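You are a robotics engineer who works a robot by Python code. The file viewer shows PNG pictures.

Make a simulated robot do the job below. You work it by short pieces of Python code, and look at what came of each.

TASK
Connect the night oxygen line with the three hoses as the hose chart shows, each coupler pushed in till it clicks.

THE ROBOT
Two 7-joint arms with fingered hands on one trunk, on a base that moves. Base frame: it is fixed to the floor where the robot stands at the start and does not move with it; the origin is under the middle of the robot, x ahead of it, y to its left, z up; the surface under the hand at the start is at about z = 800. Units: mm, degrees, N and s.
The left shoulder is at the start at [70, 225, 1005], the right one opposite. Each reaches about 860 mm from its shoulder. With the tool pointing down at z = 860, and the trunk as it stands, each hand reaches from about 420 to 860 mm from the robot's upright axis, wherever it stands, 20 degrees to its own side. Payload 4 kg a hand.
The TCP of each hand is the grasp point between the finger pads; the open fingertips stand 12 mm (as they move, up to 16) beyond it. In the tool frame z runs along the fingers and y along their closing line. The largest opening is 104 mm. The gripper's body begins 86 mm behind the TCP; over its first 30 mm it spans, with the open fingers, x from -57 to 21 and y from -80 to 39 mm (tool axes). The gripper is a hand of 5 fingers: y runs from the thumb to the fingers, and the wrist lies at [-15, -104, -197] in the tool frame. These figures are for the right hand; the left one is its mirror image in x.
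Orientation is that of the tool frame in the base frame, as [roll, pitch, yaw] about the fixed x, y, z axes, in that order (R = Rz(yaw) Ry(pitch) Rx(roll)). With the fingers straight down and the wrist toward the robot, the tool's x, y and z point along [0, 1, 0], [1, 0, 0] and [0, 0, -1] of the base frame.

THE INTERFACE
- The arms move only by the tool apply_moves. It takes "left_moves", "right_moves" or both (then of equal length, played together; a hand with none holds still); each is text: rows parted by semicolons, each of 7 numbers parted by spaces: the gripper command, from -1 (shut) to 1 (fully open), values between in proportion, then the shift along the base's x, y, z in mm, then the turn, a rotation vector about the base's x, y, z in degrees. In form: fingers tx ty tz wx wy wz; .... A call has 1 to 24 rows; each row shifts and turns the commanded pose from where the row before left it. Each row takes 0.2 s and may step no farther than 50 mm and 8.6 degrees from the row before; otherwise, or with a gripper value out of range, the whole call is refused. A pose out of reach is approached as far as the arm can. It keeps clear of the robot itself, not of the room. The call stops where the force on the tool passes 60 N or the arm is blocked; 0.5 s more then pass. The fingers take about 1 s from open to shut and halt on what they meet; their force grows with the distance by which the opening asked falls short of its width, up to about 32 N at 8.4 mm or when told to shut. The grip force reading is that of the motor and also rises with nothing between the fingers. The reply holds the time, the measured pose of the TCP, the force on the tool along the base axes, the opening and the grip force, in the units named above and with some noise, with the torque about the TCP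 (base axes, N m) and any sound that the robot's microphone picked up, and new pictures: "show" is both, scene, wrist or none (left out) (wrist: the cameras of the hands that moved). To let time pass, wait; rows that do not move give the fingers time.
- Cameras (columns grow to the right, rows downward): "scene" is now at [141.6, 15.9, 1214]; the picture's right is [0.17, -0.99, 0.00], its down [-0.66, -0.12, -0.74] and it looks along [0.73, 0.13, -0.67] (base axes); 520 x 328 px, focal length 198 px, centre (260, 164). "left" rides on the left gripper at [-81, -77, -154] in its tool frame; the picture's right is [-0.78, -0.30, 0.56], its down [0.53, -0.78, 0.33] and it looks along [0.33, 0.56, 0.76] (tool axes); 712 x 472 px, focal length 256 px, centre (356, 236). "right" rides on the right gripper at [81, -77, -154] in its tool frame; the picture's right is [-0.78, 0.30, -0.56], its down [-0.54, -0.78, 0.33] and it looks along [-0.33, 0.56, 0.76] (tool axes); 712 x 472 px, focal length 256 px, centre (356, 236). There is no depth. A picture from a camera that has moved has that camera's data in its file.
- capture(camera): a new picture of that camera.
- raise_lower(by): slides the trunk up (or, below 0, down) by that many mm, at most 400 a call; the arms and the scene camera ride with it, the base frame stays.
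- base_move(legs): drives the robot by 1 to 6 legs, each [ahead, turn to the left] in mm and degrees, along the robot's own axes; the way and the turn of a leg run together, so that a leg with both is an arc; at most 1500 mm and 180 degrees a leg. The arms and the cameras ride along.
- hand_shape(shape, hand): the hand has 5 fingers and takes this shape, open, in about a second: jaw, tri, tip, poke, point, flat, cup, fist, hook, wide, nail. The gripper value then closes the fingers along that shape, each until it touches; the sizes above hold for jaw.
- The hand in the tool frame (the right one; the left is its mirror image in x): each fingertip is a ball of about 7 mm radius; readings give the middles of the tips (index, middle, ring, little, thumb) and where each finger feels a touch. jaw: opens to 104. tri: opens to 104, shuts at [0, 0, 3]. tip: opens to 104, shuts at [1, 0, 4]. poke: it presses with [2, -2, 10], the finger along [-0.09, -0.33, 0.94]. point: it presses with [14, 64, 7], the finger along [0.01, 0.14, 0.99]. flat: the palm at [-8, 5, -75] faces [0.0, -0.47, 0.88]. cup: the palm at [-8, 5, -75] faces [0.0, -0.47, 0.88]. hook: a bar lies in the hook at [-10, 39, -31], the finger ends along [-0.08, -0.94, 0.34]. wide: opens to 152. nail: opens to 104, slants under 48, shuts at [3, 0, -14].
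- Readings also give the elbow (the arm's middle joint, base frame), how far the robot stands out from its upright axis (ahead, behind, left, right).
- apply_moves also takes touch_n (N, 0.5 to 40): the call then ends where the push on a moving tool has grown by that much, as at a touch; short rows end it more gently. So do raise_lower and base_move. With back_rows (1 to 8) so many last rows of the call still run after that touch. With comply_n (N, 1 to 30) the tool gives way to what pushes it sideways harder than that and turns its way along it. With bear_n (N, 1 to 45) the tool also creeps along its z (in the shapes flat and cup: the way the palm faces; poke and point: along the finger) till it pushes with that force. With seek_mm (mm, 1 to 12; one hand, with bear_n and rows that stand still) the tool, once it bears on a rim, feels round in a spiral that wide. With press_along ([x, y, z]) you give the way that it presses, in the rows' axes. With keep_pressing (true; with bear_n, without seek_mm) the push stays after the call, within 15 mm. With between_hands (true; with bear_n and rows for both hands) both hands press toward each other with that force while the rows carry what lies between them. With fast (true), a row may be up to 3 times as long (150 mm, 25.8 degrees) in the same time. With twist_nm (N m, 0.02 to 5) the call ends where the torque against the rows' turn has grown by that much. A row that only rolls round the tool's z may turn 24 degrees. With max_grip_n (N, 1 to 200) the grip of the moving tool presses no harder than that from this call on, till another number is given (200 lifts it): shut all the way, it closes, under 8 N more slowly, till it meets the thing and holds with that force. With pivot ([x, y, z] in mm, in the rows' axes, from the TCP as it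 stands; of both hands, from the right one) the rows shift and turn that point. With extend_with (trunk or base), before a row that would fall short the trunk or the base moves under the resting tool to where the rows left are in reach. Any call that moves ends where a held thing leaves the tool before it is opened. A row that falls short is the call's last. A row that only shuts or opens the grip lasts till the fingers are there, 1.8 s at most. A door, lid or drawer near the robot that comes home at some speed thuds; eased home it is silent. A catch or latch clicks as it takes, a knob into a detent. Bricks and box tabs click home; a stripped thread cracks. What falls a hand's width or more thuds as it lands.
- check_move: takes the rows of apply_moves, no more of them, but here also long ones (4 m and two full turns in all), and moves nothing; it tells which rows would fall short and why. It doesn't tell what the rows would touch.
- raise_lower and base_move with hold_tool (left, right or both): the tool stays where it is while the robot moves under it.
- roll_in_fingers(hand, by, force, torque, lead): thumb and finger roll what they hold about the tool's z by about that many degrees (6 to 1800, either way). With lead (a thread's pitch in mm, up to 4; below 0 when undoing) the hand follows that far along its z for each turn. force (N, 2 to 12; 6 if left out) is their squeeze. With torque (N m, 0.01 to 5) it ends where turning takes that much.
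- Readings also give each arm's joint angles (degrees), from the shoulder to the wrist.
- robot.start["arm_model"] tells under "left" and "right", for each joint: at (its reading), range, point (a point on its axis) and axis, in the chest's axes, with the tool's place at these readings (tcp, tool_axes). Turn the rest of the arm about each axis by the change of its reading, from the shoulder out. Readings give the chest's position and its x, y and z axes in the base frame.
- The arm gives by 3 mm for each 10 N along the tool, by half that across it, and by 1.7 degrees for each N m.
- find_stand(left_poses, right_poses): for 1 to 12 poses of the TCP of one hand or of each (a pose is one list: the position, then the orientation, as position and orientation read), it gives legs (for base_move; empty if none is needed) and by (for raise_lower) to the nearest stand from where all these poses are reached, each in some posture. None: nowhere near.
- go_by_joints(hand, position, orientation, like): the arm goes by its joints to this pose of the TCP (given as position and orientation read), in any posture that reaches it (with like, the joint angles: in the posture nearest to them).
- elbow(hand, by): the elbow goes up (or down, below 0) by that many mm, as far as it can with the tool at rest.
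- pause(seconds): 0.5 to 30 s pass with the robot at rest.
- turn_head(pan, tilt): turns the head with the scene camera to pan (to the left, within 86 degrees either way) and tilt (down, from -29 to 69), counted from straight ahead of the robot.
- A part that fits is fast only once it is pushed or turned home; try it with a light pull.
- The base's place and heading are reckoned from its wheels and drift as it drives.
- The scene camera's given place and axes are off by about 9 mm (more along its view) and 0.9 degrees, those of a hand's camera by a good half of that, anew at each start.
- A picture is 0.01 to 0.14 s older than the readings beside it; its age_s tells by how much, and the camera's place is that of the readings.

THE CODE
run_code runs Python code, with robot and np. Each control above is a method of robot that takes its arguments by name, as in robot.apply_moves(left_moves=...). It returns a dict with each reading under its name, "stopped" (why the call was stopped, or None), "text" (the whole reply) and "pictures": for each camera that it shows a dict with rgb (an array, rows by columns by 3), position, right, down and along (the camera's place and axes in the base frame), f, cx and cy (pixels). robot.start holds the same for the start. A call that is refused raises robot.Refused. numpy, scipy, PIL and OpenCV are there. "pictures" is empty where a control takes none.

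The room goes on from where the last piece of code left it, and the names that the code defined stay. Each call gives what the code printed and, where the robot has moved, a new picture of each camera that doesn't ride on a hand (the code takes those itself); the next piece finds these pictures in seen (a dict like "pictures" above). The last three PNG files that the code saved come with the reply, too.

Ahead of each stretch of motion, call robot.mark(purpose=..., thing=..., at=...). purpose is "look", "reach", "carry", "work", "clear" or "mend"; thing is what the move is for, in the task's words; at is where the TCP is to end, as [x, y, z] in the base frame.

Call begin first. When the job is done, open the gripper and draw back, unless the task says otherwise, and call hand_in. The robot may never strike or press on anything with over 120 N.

Request:
begin()

```text
The code runs in /workdir/runs/start0.
time: 0.0
left_position: [429.8, 217.7, 950.1]
left_orientation: [-180.0, 0.0, 90.0]
left_force: [-0.2, 0.2, 0.7]
left_ft_torque: [0.04, -0.01, 0.0]
left_width: 103.8
left_finger_force: 0.1
left_shape: jaw
left_fingertips: [[-5.6, 57.5, 3.5], [11.0, 60.2, 4.0], [27.6, 59.7, 0.4], [43.1, 57.3, -18.6], [0.9, -59.5, 2.2]]
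left_joint angles: [73.1, 51.1, -35.9, 132.9, 70.8, -115.2, 62.0]
left_elbow: [281.3, 473.3, 959.6]
right_position: [548.6, -266.4, 929.9]
right_orientation: [180.0, -0.1, 89.9]
right_force: [-0.4, 0.1, -1.4]
right_ft_torque: [0.03, 0.06, -0.06]
right_width: 103.6
right_finger_force: 0.0
right_shape: jaw
right_fingertips: [[6.3, 58.1, 2.8], [-11.2, 59.5, 3.8], [-27.7, 59.4, 0.6], [-43.9, 56.4, -18.8], [0.5, -58.0, 2.2]]
right_joint angles: [58.5, 35.7, -18.9, 110.5, 44.3, -115.1, 29.8]
right_elbow: [313.9, -412.7, 877.6]
trunk travel left (down, up): [-500.0, 440.0]
robot x, y, heading: [-3.2, -0.5, 0.0]
stands out: [625.0, 270.0, 551.0, 490.0]
chest position: [0.4, -0.1, 1005.5]
chest axes: [[1.0, 0.0, -0.0002], [0.0, 1.0, 0.0], [0.0002, 0.0, 1.0]]
head pan, tilt: [9.9, 42.4]
at 0 s; pictures: scene
```

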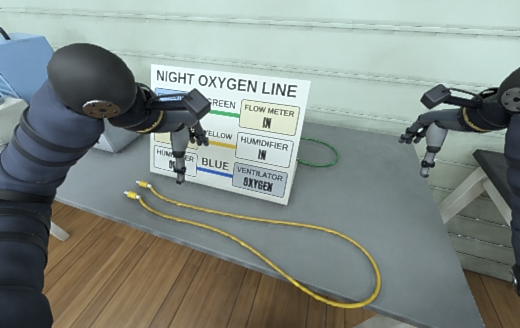

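```python
from PIL import Image
import numpy as np, json
def save(p, name, s=2):
    im=Image.fromarray(p['rgb']); im=im.resize((int(im.width*s),int(im.height*s)),Image.LANCZOS); im.save(name)
P={}
for c in ['scene','left','right']:
    r=robot.capture(camera=c)
    P[c]=r['pictures'][c]
    save(P[c],c+'.png',3 if c=='scene' else 2)
    print(c,{k:v for k,v in P[c].items() if k!='rgb'})
print(robot.start.keys())
print(robot.start['arm_model'])
print([m for m in dir(robot) if not m.startswith('_')])
```

```text
scene {'position': array([ 141.6,   15.9, 1214. ]), 'right': array([ 0.1717, -0.9851,  0.    ]), 'down': array([-0.6648, -0.1159, -0.738 ]), 'along': array([ 0.727 ,  0.1267, -0.6749]), 'f': 197.9, 'cx': 260.0, 'cy': 164.0, 'age_s': 0.037}
left {'position': array([ 353. ,  136.3, 1105.1]), 'right': array([-0.2973, -0.7753, -0.5572]), 'down': array([-0.7764,  0.536 , -0.3315]), 'along': array([ 0.5557,  0.3341, -0.7613]), 'f': 255.6, 'cx': 356.0, 'cy': 236.0, 'age_s': 0.034}
right {'position': array([ 472.8, -185.8, 1084.1]), 'right': array([ 0.2976, -0.7756,  0.5567]), 'down': array([-0.7759, -0.5363, -0.3323]), 'along': array([ 0.5563, -0.3331, -0.7614]), 'f': 255.6, 'cx': 356.0, 'cy': 236.0, 'age_s': 0.048}
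dict_keys(['stopped', 'text', 'time', 'left_position', 'left_orientation', 'left_force', 'left_ft_torque', 'left_width', 'left_finger_force', 'left_shape', 'left_fingertips', 'left_joint angles', 'left_elbow', 'right_position', 'right_orientation', 'right_force', 'right_ft_torque', 'right_width', 'right_finger_force', 'right_shape', 'right_fingertips', 'right_joint angles', 'right_elbow', 'trunk travel left (down, up)', 'robot x, y, heading', 'stands out', 'chest position', 'chest axes', 'head pan, tilt', 'pictures', 'arm_model'])
{'left': {'at': [73.1, 51.08, -35.87, 132.87, 70.79, -115.17, 62.0], 'range': [[-66.0, 170.0], [-23.0, 147.0], [-147.0, 147.0], [2.0, 144.0], [-164.0, 164.0], [-115.0, 115.0], [-172.0, 172.0]], 'point': [[69.8, 155.0, 0.1], [69.8, 225.0, 0.1], [129.4, 302.0, -18.0], [281.6, 474.4, -47.3], [307.9, 401.5, 17.8], [325.4, 233.0, 143.3], [358.5, 233.0, 99.4]], 'axis': [[0.0, -1.0, 0.0], [0.2905, 0.0, 0.9569], [-0.6011, -0.778, 0.1825], [0.433, -0.509, -0.7439], [-0.0833, 0.7992, -0.5953], [-0.7051, -0.4694, -0.5315], [-0.602, 0.0, 0.7985]], 'slides': [False, False, False, False, False, False, False], 'tcp': [429.9, 218.0, -53.9], 'tool_axes': [[0.0, 1.0, 0.0], [1.0, 0.0, 0.0002], [0.0002, 0.0, -1.0]]}, 'right': {'at': [58.51, 35.69, -18.93, 110.47, 44.29, -115.1, 29.82], 'range': [[-66.0, 170.0], [-23.0, 147.0], [-147.0, 147.0], [2.0, 144.0], [-164.0, 164.0], [-115.0, 115.0], [-172.0, 172.0]], 'point': [[69.8, -155.0, 0.1], [69.8, -225.0, 0.1], [138.4, -282.8, -41.9], [311.5, -412.3, -125.7], [366.0, -376.6, -48.2], [444.3, -281.6, 122.8], [477.4, -281.6, 78.9]], 'axis': [[0.0, -1.0, 0.0], [-0.5222, 0.0, -0.8528], [0.6926, -0.5834, -0.4242], [-0.3012, -0.7683, 0.5648], [0.3718, 0.4509, 0.8115], [0.3976, -0.8672, 0.2996], [0.6019, 0.0001, -0.7985]],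 'slides': [False, False, False, False, False, False, False], 'tcp': [548.8, -266.6, -74.4], 'tool_axes': [[-0.0007, 1.0, -0.0004], [1.0, 0.0007, 0.0002], [0.0002, -0.0004, -1.0]]}}
['Refused', 'start']
at 0 s; pictures: scene.png, left.png, right.png
```

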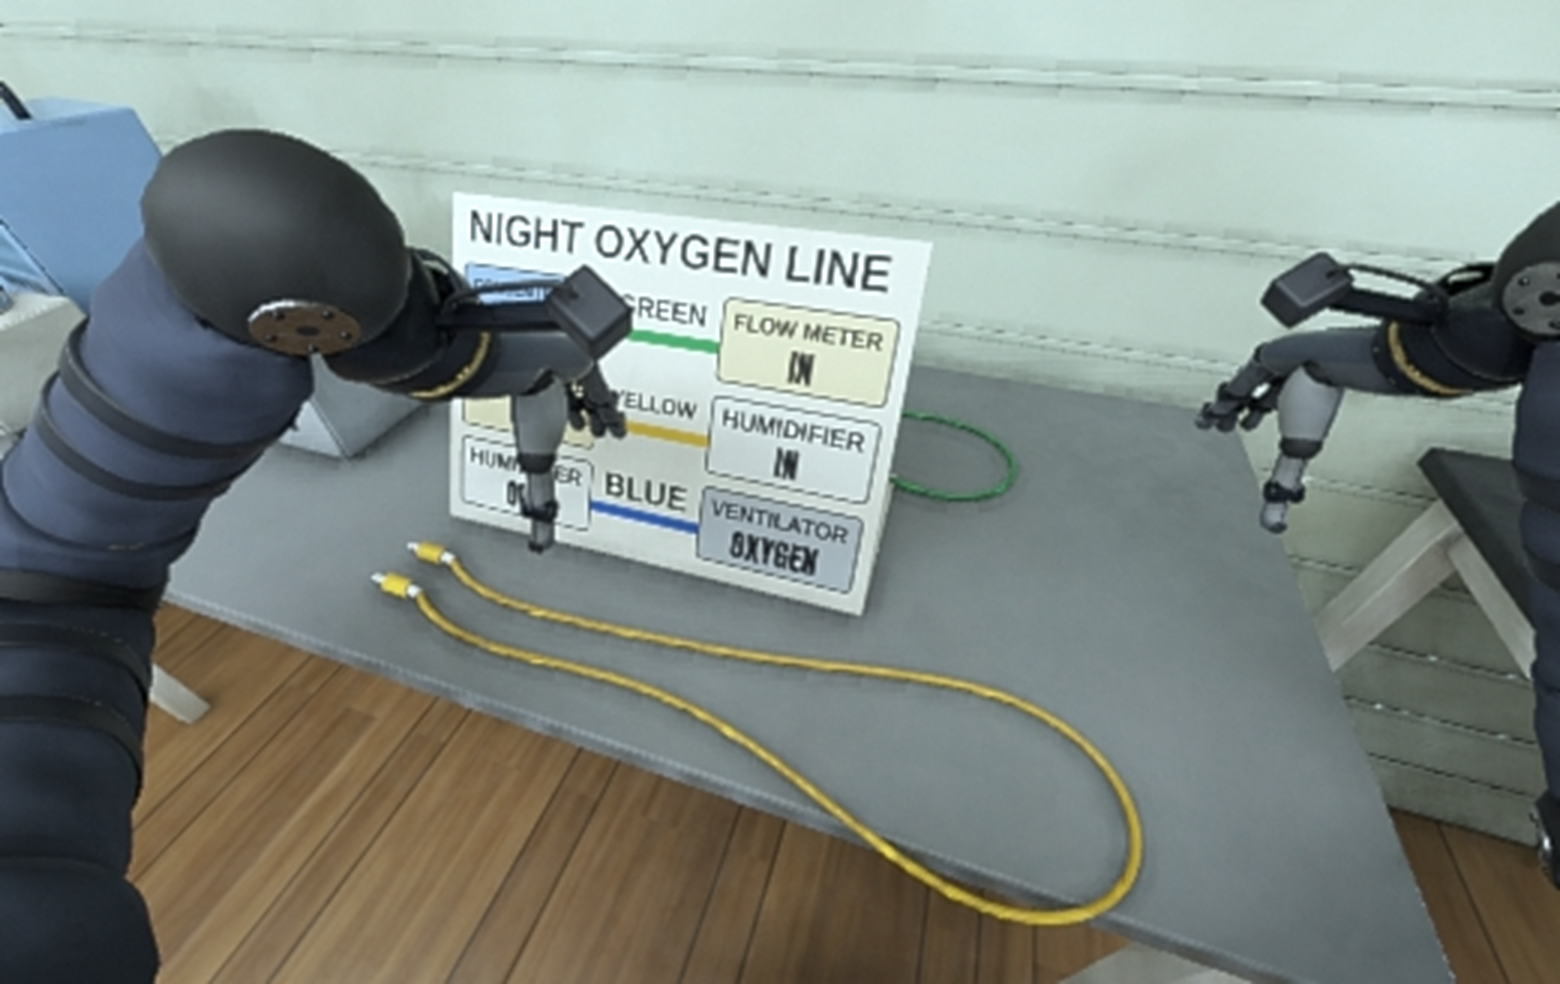

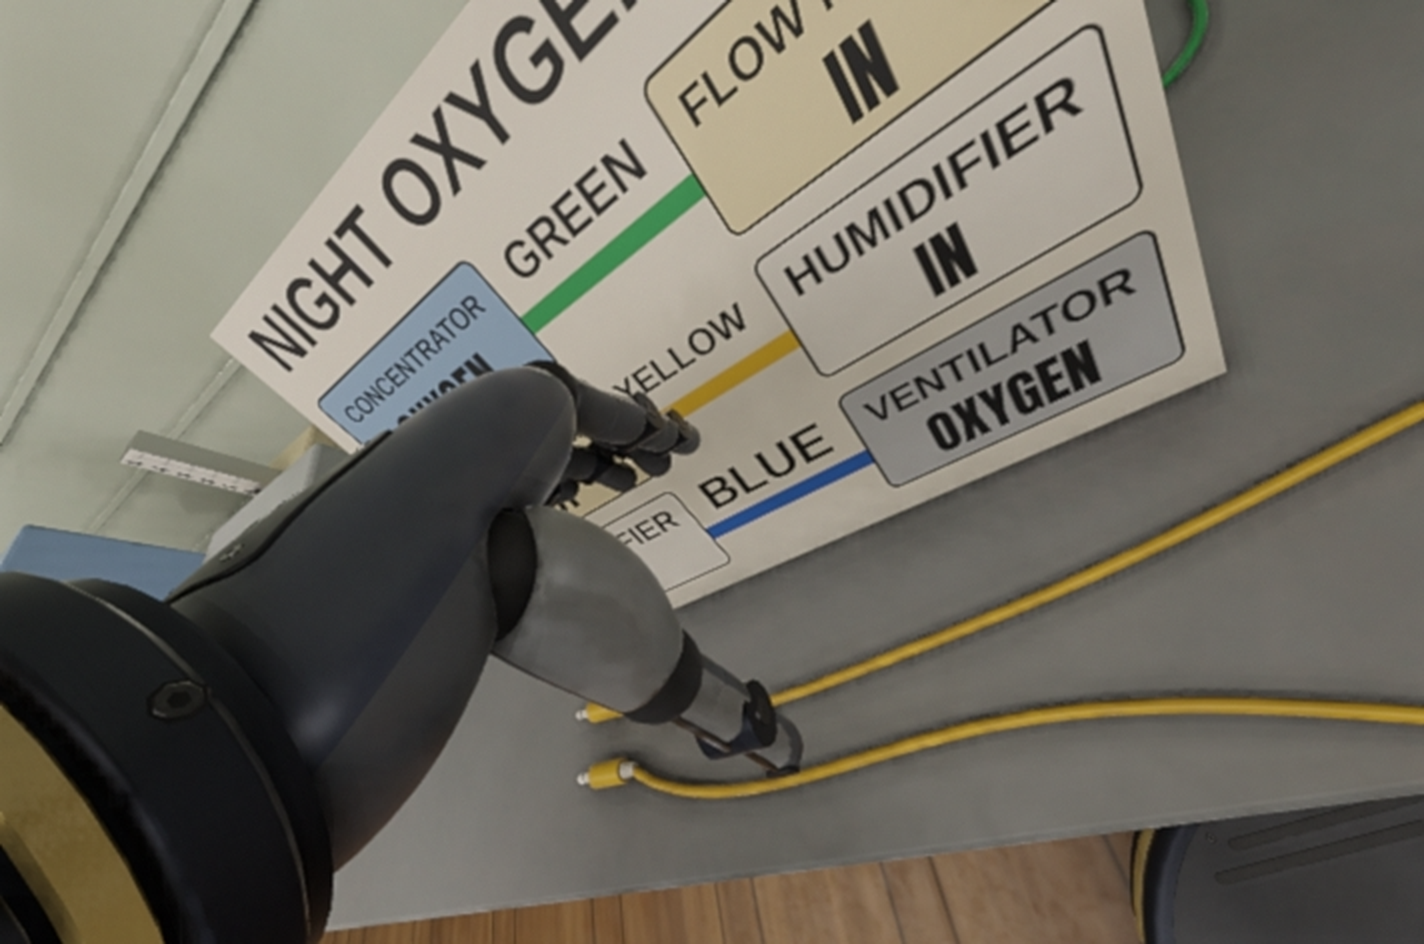

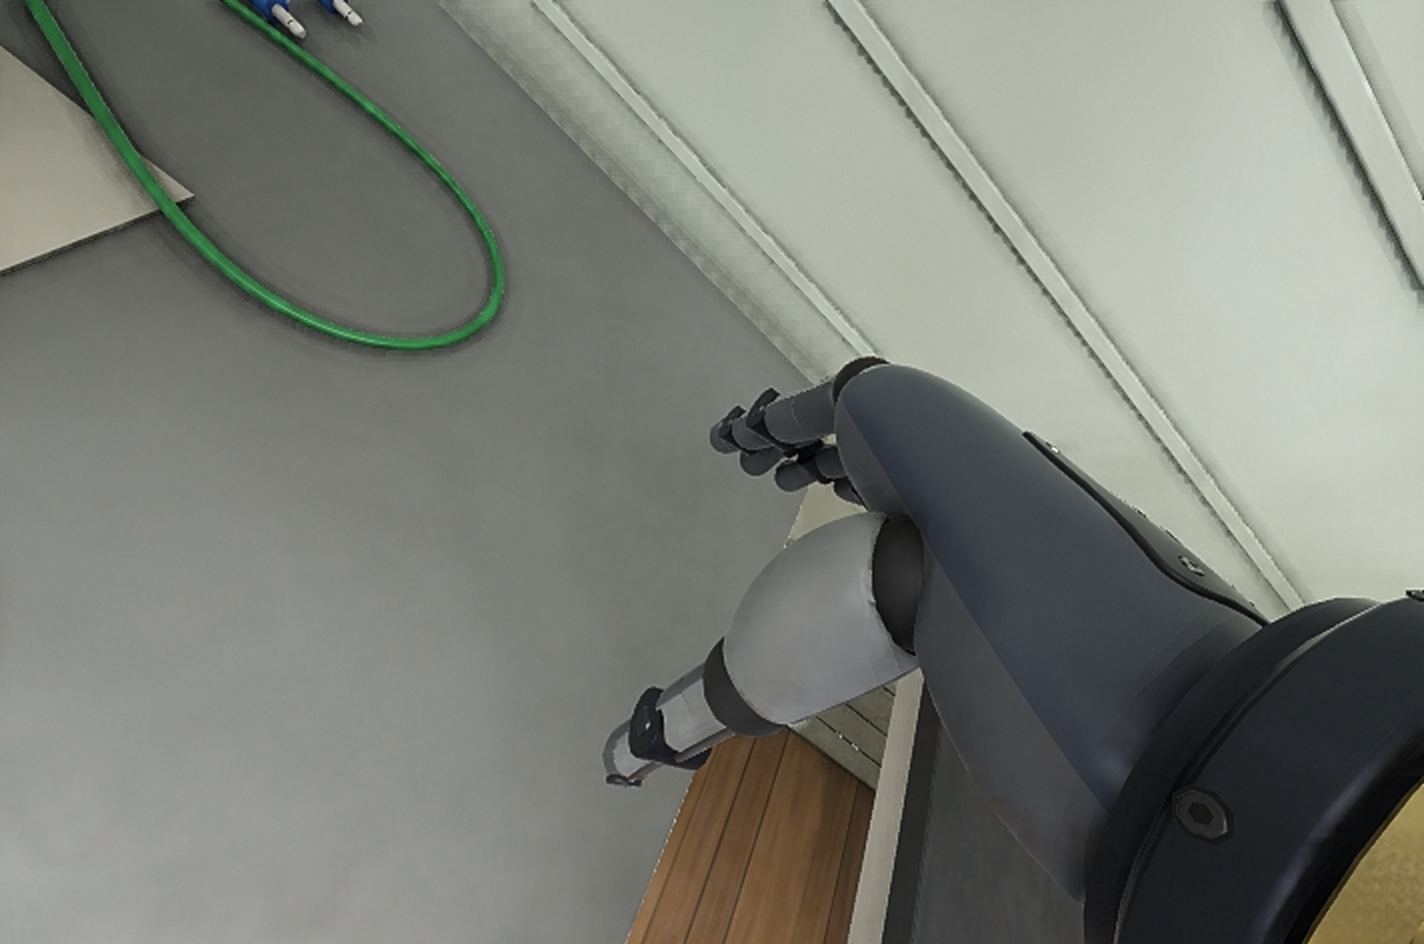

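```python
robot.mark(purpose="look", thing="the devices of the oxygen line", at=[429.8,217.7,950.1])
r=robot.turn_head(pan=55,tilt=28)
p=r['pictures']['scene']; P['s1']=p; save(p,'s1.png',3)
print({k:v for k,v in p.items() if k!='rgb'})
```

```text
{'position': array([ 108.9,   84. , 1238.6]), 'right': array([ 8.196e-01, -5.730e-01, -1.000e-04]), 'down': array([-0.2701, -0.3861, -0.882 ]), 'along': array([ 0.5054,  0.7229, -0.4712]), 'f': 197.9, 'cx': 260.0, 'cy': 164.0, 'age_s': 0.024}
at 2 s; pictures: scene, s1.png
```

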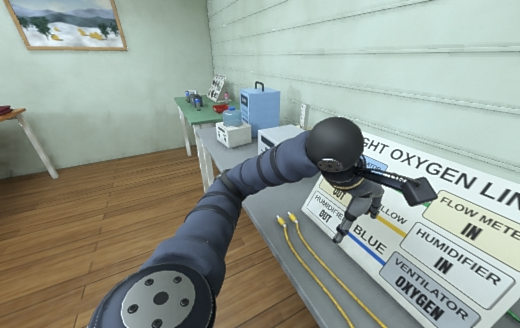

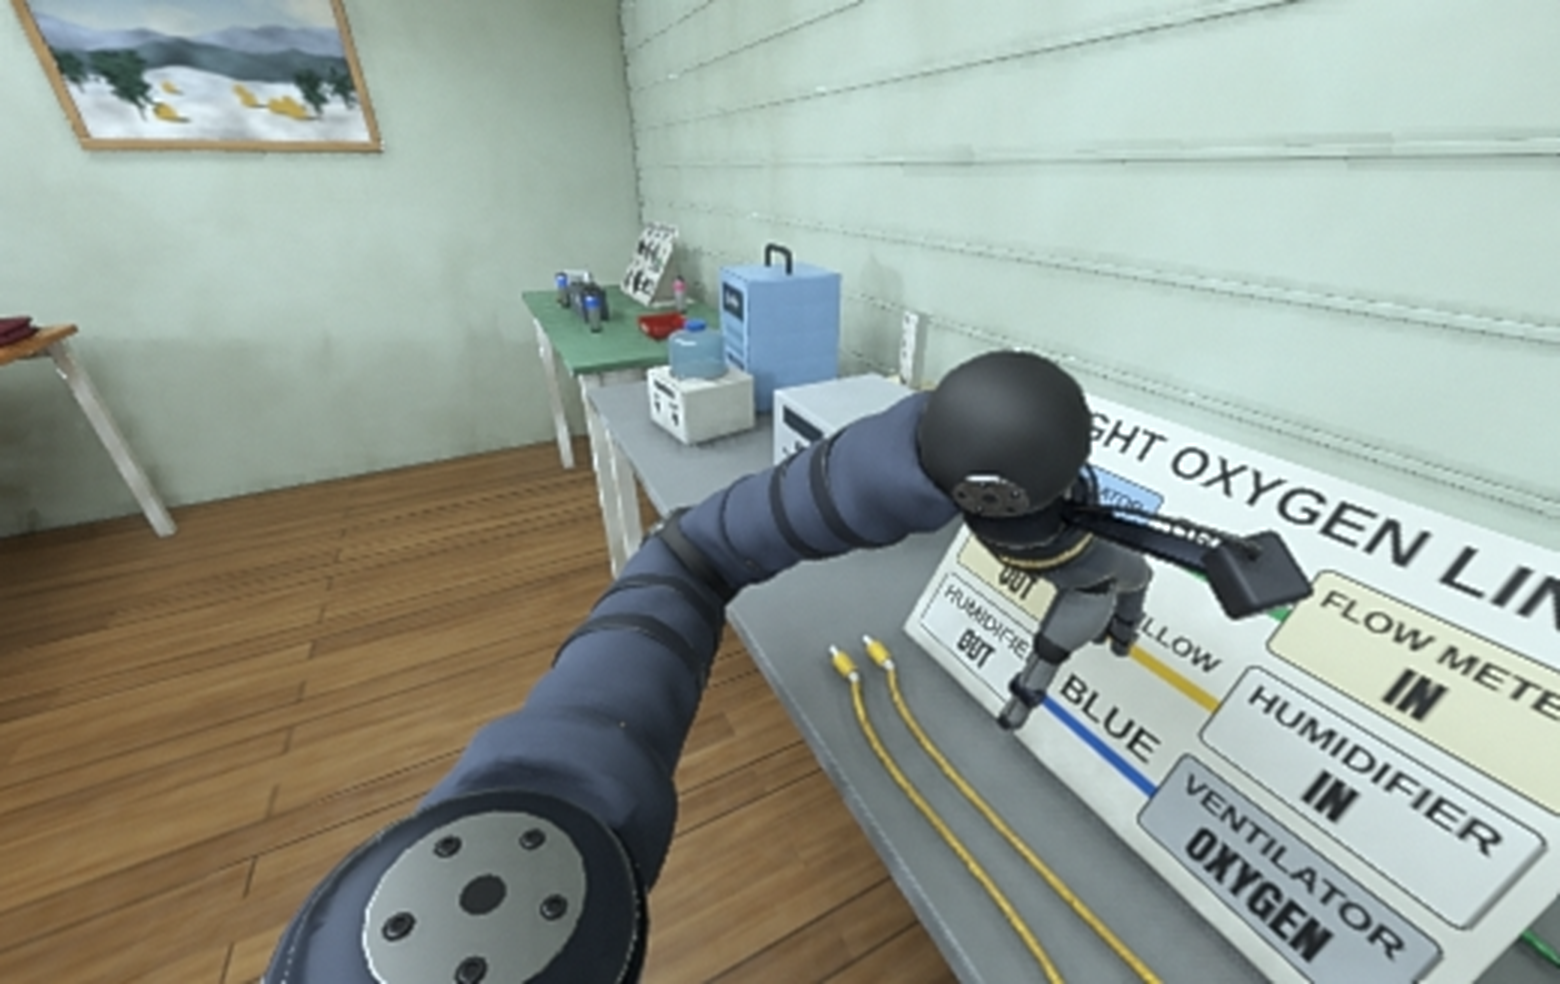

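```python
def ray(p,u,v):
    d=p['along']+p['right']*(u-p['cx'])/p['f']+p['down']*(v-p['cy'])/p['f']
    return np.array(p['position'],float), d/np.linalg.norm(d)
def onz(p,u,v,z=800):
    o,d=ray(p,u,v); return o+d*(z-o[2])/d[2]
def proj(p,X):
    q=np.array(X,float)-p['position']; w=q@p['along']
    return np.array([p['cx']+p['f']*(q@p['right'])/w, p['cy']+p['f']*(q@p['down'])/w])
def tri(obs):
    A=np.zeros((3,3));b=np.zeros(3)
    for p,u,v in obs:
        o,d=ray(p,u,v); M=np.eye(3)-np.outer(d,d); A+=M; b+=M@o
    X=np.linalg.solve(A,b)
    return X,[np.round(proj(p,X)-[u,v],1) for p,u,v in obs]
np.set_printoptions(precision=1,suppress=True)
s=P['scene'];s1=P['s1'];L=P['left'];R=P['right']
for n,(u,v) in dict(edgeL=(170,597),edgeM=(700,775),edgeR=(1330,982),rightedge1=(1450,975),rightedge2=(1240,440),back=(930,372),back2=(1200,412),chartBL=(450,516),chartBR=(862,614),y1=(430,553),y2=(398,586),yloop=(1135,850),gl=(1015,470),vent=(345,458)).items():
    print(n,onz(s,u/3,v/3))
for n,(u,v) in dict(edge1=(960,982),edge2=(730,610),edge3=(585,395),hum=(687,445),hum2=(752,428),hum3=(651,418),conc=(755,412),chartBL=(905,630),y1=(878,652),y2=(845,662)).items():
    print(n,onz(s1,u/3,v/3))
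print('chart TL',tri([(s,454/3,193/3),(L,211/2,338/2)]))
print('chart BR',tri([(s,862/3,614/3),(L,1226/2,372/2)]))
print('y2',tri([(s,398/3,586/3),(L,605/2,774/2),(s1,845/3,662/3)]))
for n,(u,v) in dict(b1=(298,32),b2=(356,20),foot=(192,197),gl=(420,345),back=(440,5),back2=(810,385),re=(630,940)).items():
    print(n,onz(R,u/2,v/2))
```

```text
edgeL [364.2 590.8 800. ]
edgeM [297.6  98.2 800. ]
edgeR [ 250.4 -268.3  800. ]
rightedge1 [ 264.9 -334.5  800. ]
rightedge2 [ 764.5 -409.1  800. ]
back [854.1 -61.9 800. ]
back2 [ 816.5 -383.1  800. ]
chartBL [496.8 409.2 800. ]
chartBR [449.2  -0.7 800. ]
y1 [449.  399.5 800. ]
y2 [408.9 404.  800. ]
yloop [ 300.1 -180.8  800. ]
gl [ 665.6 -149.6  800. ]
vent [559.9 575.5 800. ]
edge1 [303.1 168.3 800. ]
edge2 [368.5 555.1 800. ]
edge3 [ 484.8 1390.4  800. ]
hum [ 544.3 1005.5  800. ]
hum2 [ 687.1 1007.   800. ]
hum3 [ 547.2 1171.3  800. ]
conc [ 740.4 1078.7  800. ]
chartBL [507.9 416.4 800. ]
y1 [460.3 408.4 800. ]
y2 [422.7 417.1 800. ]
chart TL (array([ 582.4,  345.6, 1076.5]), [array([ 0.3, -0.3]), array([0.3, 1.2])])
chart BR (array([454.9,  -0.9, 792.1]), [array([-0. ,  0.1]), array([ 0. , -0.2])])
y2 (array([405.4, 401.1, 818.6]), [array([-3. , -3.3]), array([ 6.9, -1.6]), array([-0.6,  0.9])])
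b1 [774.3  46.3 800. ]
b2 [816.6  40.5 800. ]
foot [638.7  -1.7 800. ]
gl [ 637.8 -116.5  800. ]
back [889.8  28.8 800. ]
back2 [ 826.9 -371.3  800. ]
re [ 423.2 -357.9  800. ]
at 2 s; pictures: none, as the robot has not moved
```

```python
robot.mark(purpose="look", thing="the hoses behind the chart", at=[429.8,217.7,1300])
r=robot.raise_lower(by=350)
print(r['text'])
for c in ['scene','left','right']:
    p=robot.capture(camera=c)['pictures'][c]; P[c+'2']=p; save(p,c+'.png',3 if c=='scene' else 2)
```

```text
time: 6.5
left_position: [429.3, 218.2, 1298.9]
left_orientation: [-180.0, 0.0, 90.0]
left_force: [-0.7, -0.4, -0.4]
left_ft_torque: [-0.01, 0.0, 0.01]
left_width: 103.8
left_finger_force: 0.0
left_shape: jaw
left_fingertips: [[-5.6, 57.5, 3.5], [11.0, 60.2, 4.0], [27.6, 59.7, 0.4], [43.1, 57.3, -18.6], [0.9, -59.5, 2.2]]
left_joint angles: [72.8, 51.1, -35.9, 133.0, 70.6, -115.0, 62.0]
left_elbow: [283.4, 474.6, 1307.2]
right_position: [549.5, -266.6, 1279.9]
right_orientation: [180.0, -0.1, 89.9]
right_force: [-0.1, 0.7, 0.3]
right_ft_torque: [-0.01, -0.02, 0.0]
right_width: 103.6
right_finger_force: 0.1
right_shape: jaw
right_fingertips: [[6.3, 58.1, 2.8], [-11.2, 59.5, 3.8], [-27.7, 59.4, 0.6], [-43.9, 56.4, -18.8], [0.5, -58.0, 2.2]]
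right_joint angles: [58.3, 35.8, -18.9, 110.5, 44.3, -114.9, 29.8]
right_elbow: [309.3, -415.4, 1228.3]
trunk travel left (down, up): [-850.0, 90.0]
robot x, y, heading: [-3.2, -0.5, 0.0]
stands out: [625.0, 270.0, 551.0, 491.0]
chest position: [1.2, -0.4, 1355.7]
chest axes: [[1.0, 0.0, -0.0002], [0.0, 1.0, -0.0001], [0.0002, 0.0001, 1.0]]
head pan, tilt: [55.0, 28.1]
at 7 s; pictures: scene, scene.png, left.png, right.png
```

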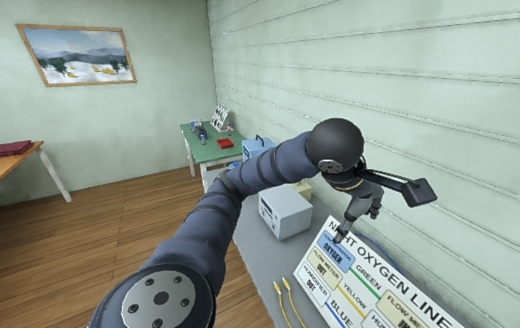

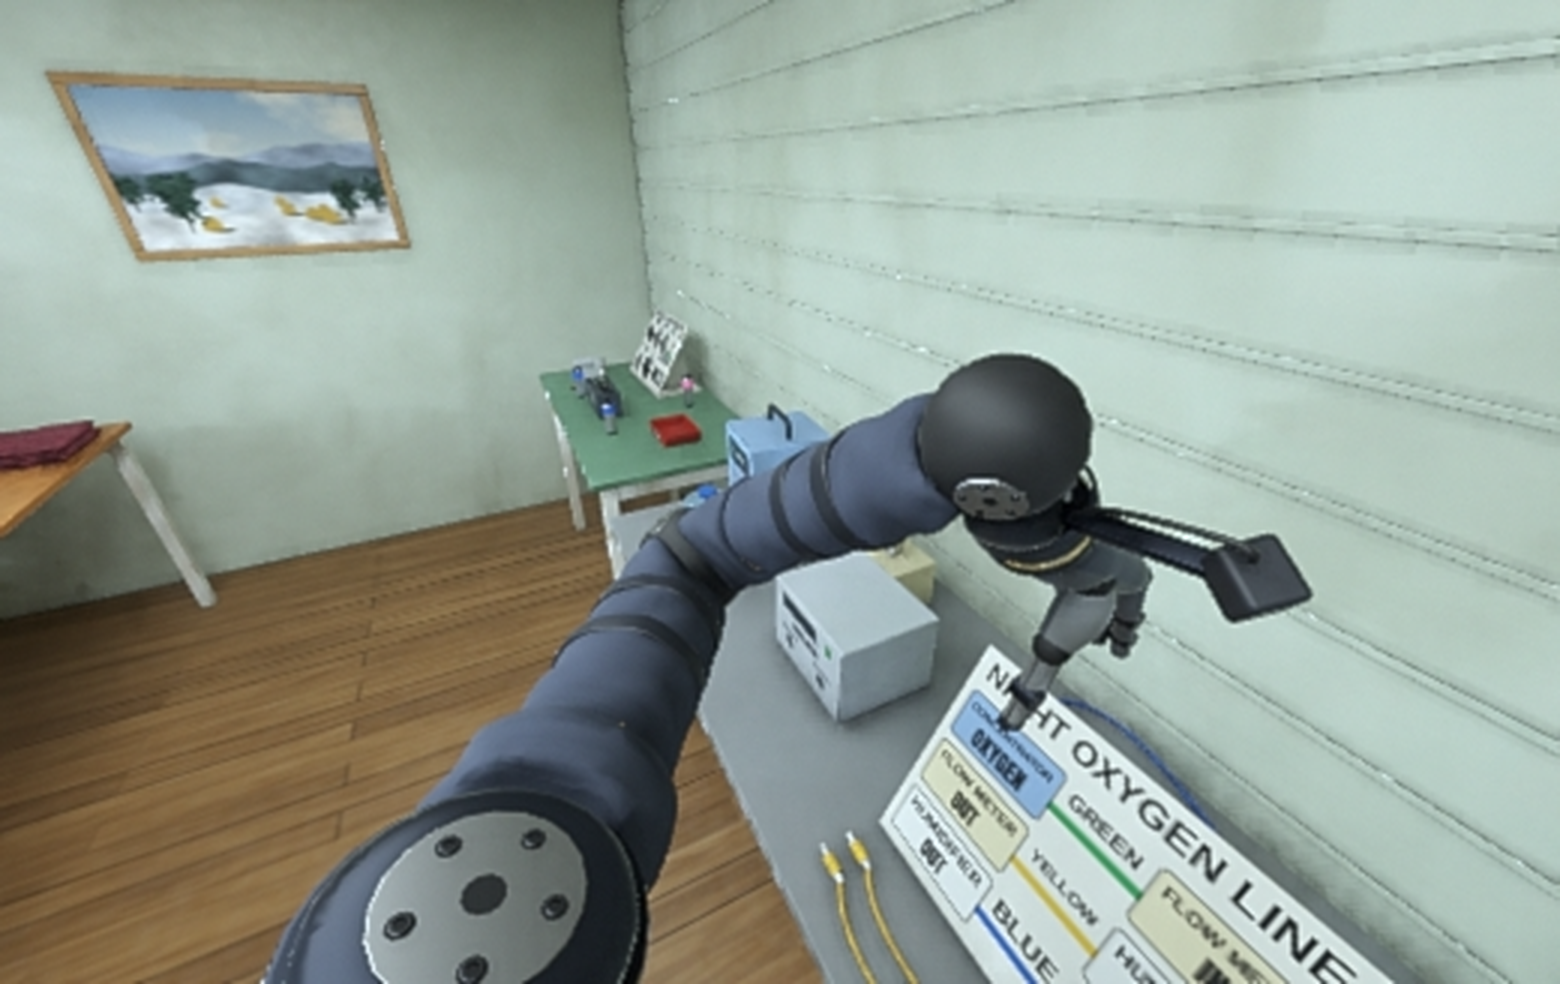

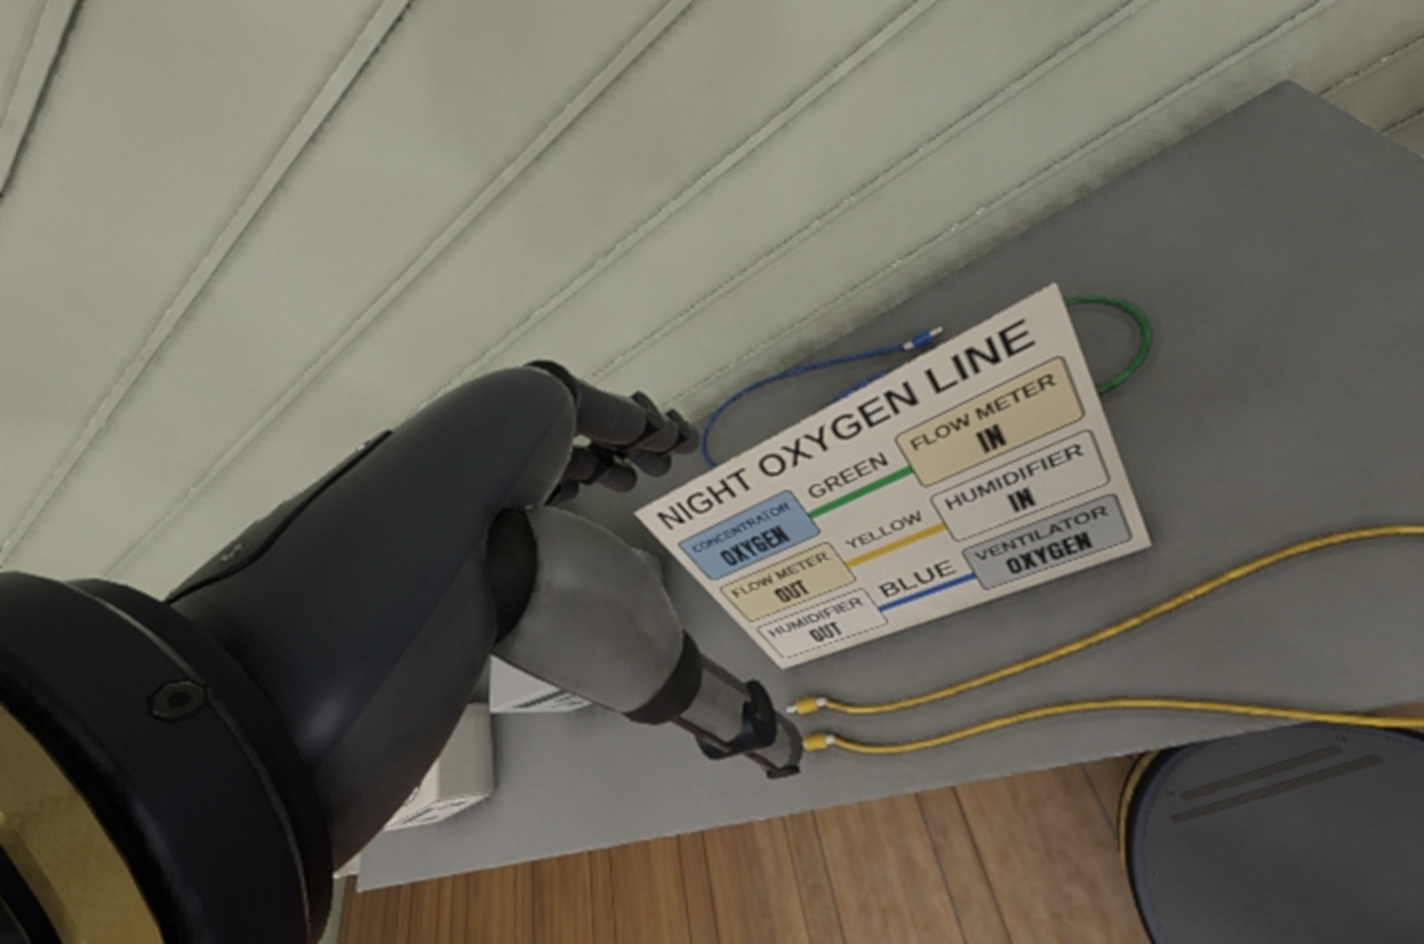

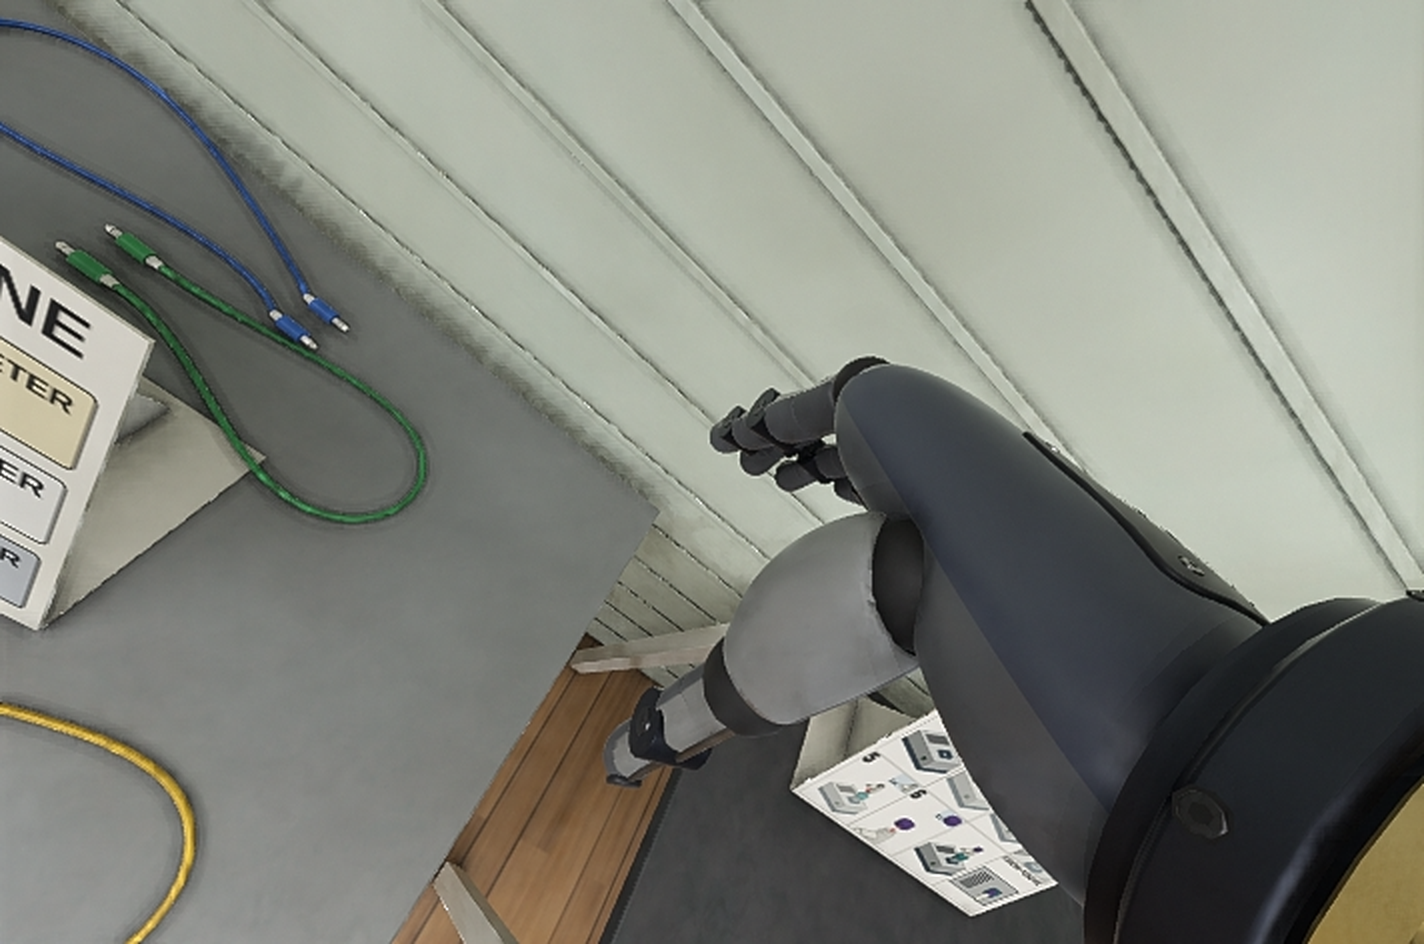

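```python
import cv2
from PIL import ImageDraw
def ortho(p,z=800,x0=150,x1=1050,y0=-500,y1=1500,sc=0.8,grid=100):
    W=int((y1-y0)*sc);H=int((x1-x0)*sc)
    ys=y1-np.arange(W)/sc; xs=x1-np.arange(H)/sc
    Y,X=np.meshgrid(ys,xs)
    Q=np.stack([X,Y,np.full_like(X,z)],-1)-p['position']
    w=Q@p['along']; w[w<1]=1e-6
    u=p['cx']+p['f']*(Q@p['right'])/w; v=p['cy']+p['f']*(Q@p['down'])/w
    im=cv2.remap(p['rgb'],(u-0.5).astype(np.float32),(v-0.5).astype(np.float32),cv2.INTER_CUBIC)
    im=Image.fromarray(im); d=ImageDraw.Draw(im,'RGBA')
    for x in range(int(np.ceil(x0/grid)*grid),int(x1),grid):
        d.line([(0,(x1-x)*sc),(W,(x1-x)*sc)],fill=(255,0,0,70)); d.text((2,(x1-x)*sc),str(x),fill=(255,0,0))
    for y in range(int(np.ceil(y0/grid)*grid),int(y1),grid):
        d.line([((y1-y)*sc,0),((y1-y)*sc,H)],fill=(255,0,0,70)); d.text(((y1-y)*sc+2,2),str(y),fill=(255,0,0))
    return im
for c in ['scene2','left2','right2']:
    ortho(P[c]).save('o_'+c+'.png')
s2=P['scene2'];L2=P['left2'];R2=P['right2']
print('b1 tip',tri([(R,302/2,36/2),(R2,315/2,348/2)]))
print('b2 tip',tri([(R,360/2,24/2),(R2,347/2,330/2),(L2,942/2,330/2)]))
print('chart TL',tri([(s,454/3,193/3),(L,211/2,338/2),(L2,635/2,511/2),(s2,991/3,645/3)]))
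print('chart TR',tri([(s,933/3,242/3),(L2,1056/2,282/2),(R2,153/2,341/2)]))
print('chart BR',tri([(s,862/3,614/3),(L,1226/2,372/2),(L2,1152/2,546/2),(R2,38/2,629/2)]))
print('chart BL',tri([(s,450/3,516/3),(L2,783/2,668/2),(s2,880/3,822/3)]))
print('table corner',tri([(L2,1287/2,80/2),(R2,658/2,512/2)]))
print('vent corner',tri([(s,345/3,458/3),(s2,838/3,720/3)]))
print('vent top far',tri([(s1,775/3,392/3),(s2,777/3,573/3)]))
print('vent top far back',tri([(s1,872/3,373/3),(s2,862/3,553/3)]))
```

```text
b1 tip (array([760.9,  35.8, 811.3]), [array([-1.8, -0.7]), array([1. , 0.1])])
b2 tip (array([794.6,  24.4, 819.1]), [array([-0.7, -1.6]), array([0.9, 0.8]), array([-0.4,  0.3])])
chart TL (array([ 653.6,  403.8, 1062.7]), [array([-2.6, -3.8]), array([ 8.7, -0.3]), array([ 2.1, -0.9]), array([-1.3, -0.1])])
chart TR (array([ 595.7,   -9.9, 1065.1]), [array([-3.1, -4.2]), array([1.1, 3.4]), array([10.9,  6.3])])
chart BR (array([444.5,   8.7, 815.8]), [array([-3.4, -2.8]), array([3.5, 1.3]), array([1.4, 1.2]), array([7.1, 1.9])])
chart BL (array([510.1, 427. , 789.2]), [array([-1.5, -1.2]), array([ 0.8, -3.4]), array([-1.7,  1.2])])
table corner (array([ 815.6, -401.4,  812.2]), [array([0.9, 0.3]), array([ 0.2, -0.7])])
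vent corner (array([588.3, 606.3, 776.4]), [array([ 1.2, -0.8]), array([-0.8,  0.2])])
vent top far (array([621.7, 829.2, 935. ]), [array([ 0.3, -0. ]), array([-0.2,  0. ])])
vent top far back (array([774.5, 769.1, 954.2]), [array([0.7, 0. ]), array([-0.6, -0. ])])
at 7 s; pictures: o_scene2.png, o_left2.png, o_right2.png
```

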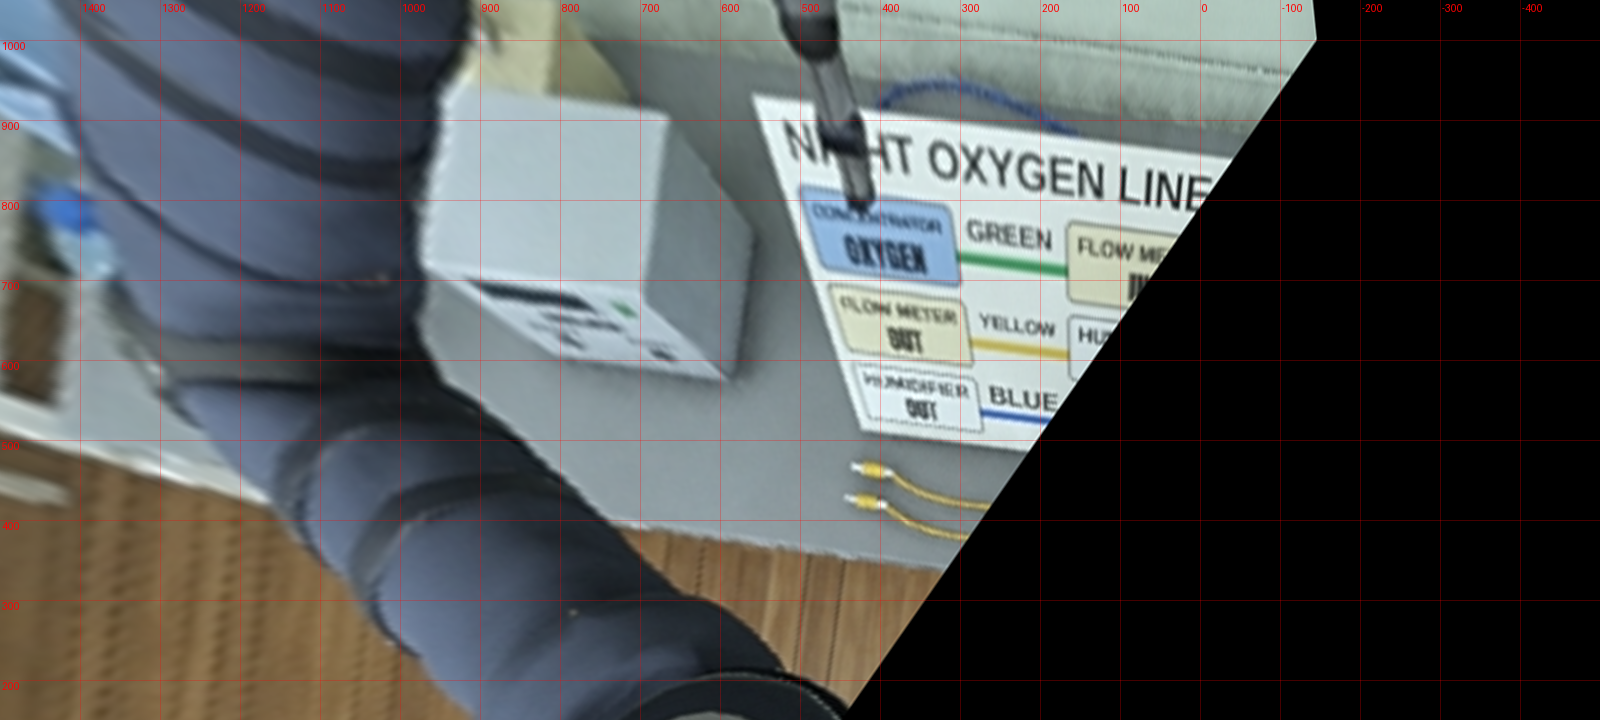

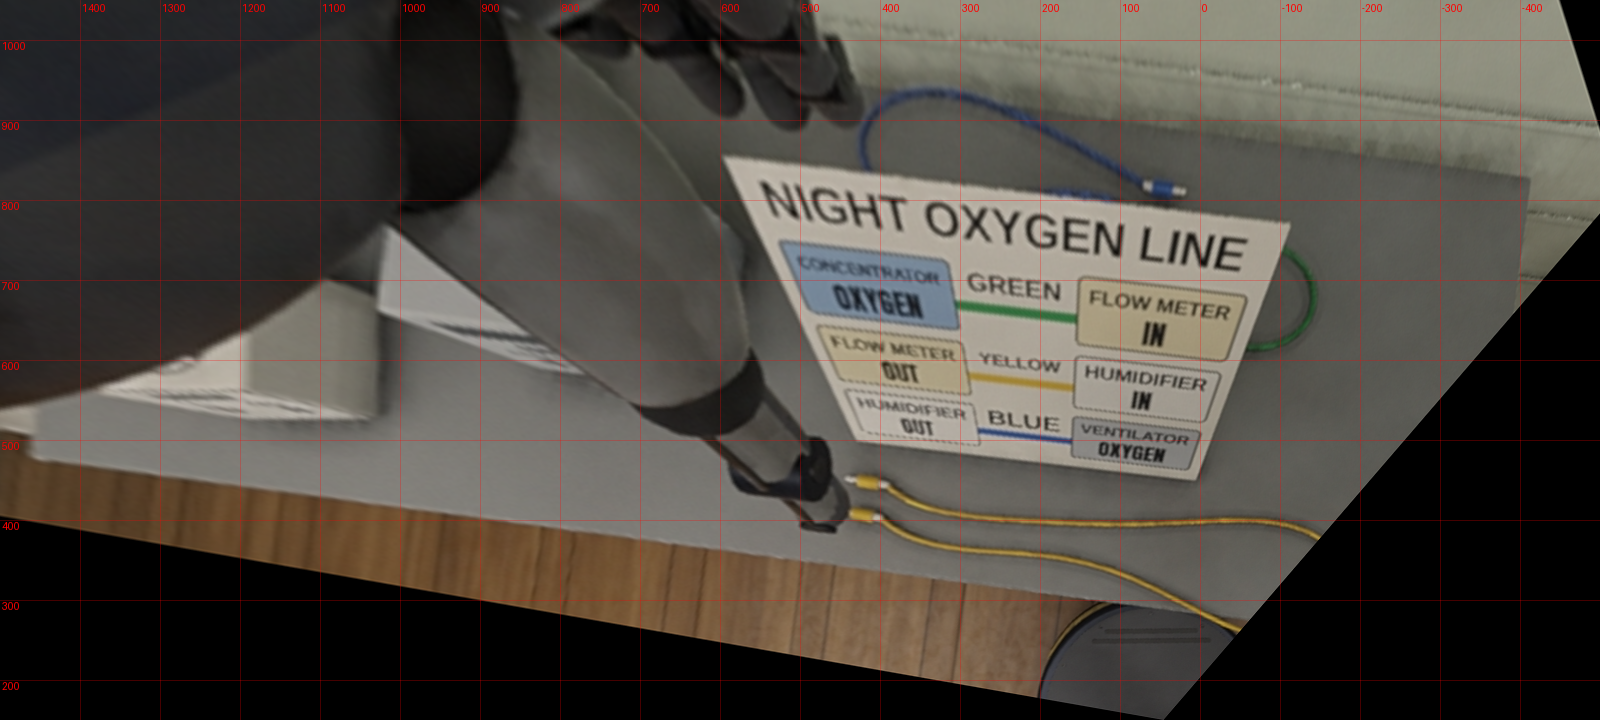

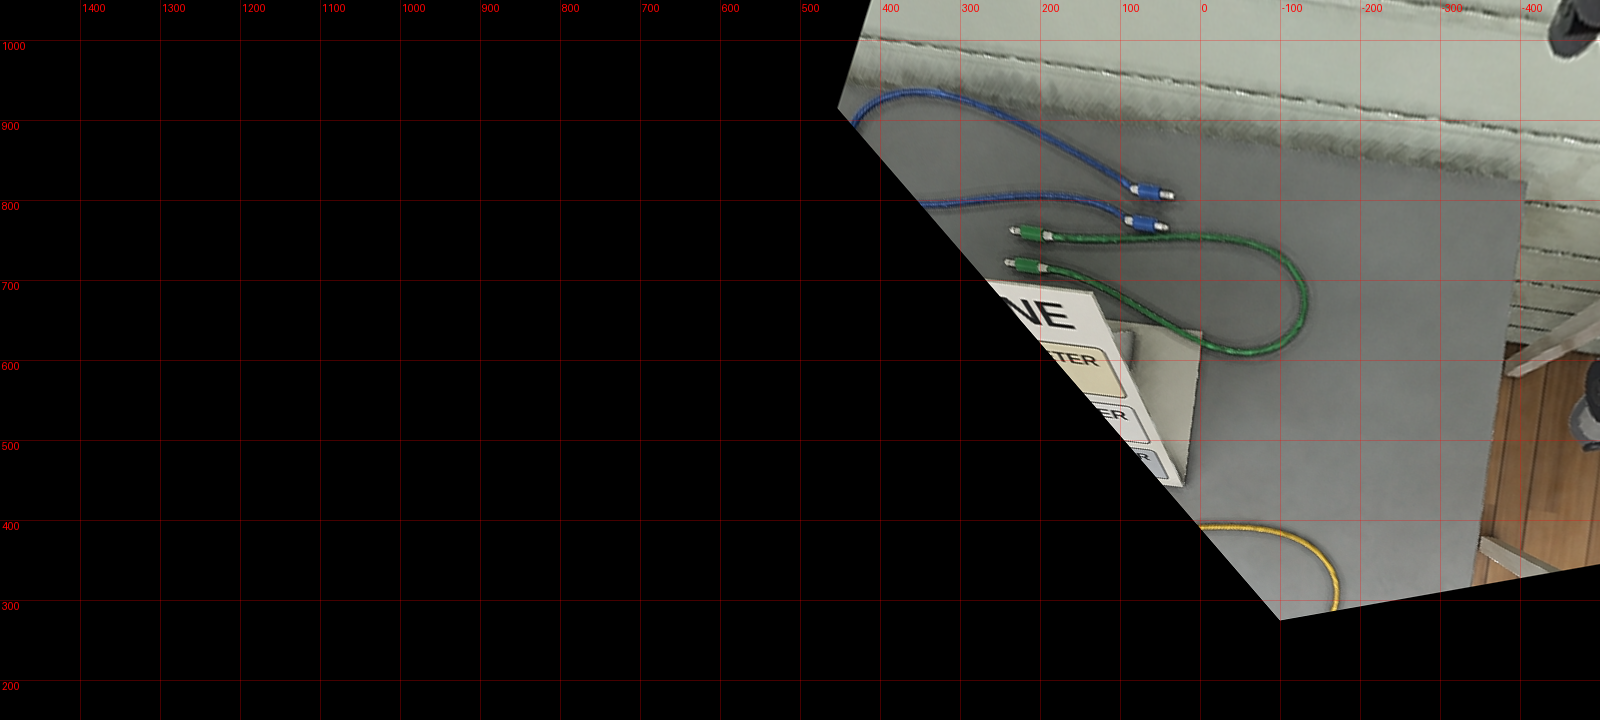

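```python
def crop(p,box,name,s=8):
    im=Image.fromarray(p['rgb']).crop(box); im=im.resize((im.width*s,im.height*s),Image.BICUBIC); im.save(name); return im
def avgcap(cam,n=4):
    ps=[robot.capture(camera=cam)['pictures'][cam] for i in range(n)]
    p=dict(ps[-1]); p['rgb']=np.clip(np.mean([q['rgb'].astype(float) for q in ps],0)+0.5,0,255).astype(np.uint8)
    for k in ['position','right','down','along']: p[k]=np.mean([q[k] for q in ps],0)
    return p
crop(s1,(195,70,325,165),'c1.png',10)
s2=avgcap('scene'); crop(s2,(230,160,340,250),'c2.png',10)
R2=avgcap('right'); crop(R2,(10,95,190,205),'c3.png',8)
```

```text
at 7 s; pictures: c1.png, c2.png, c3.png
```

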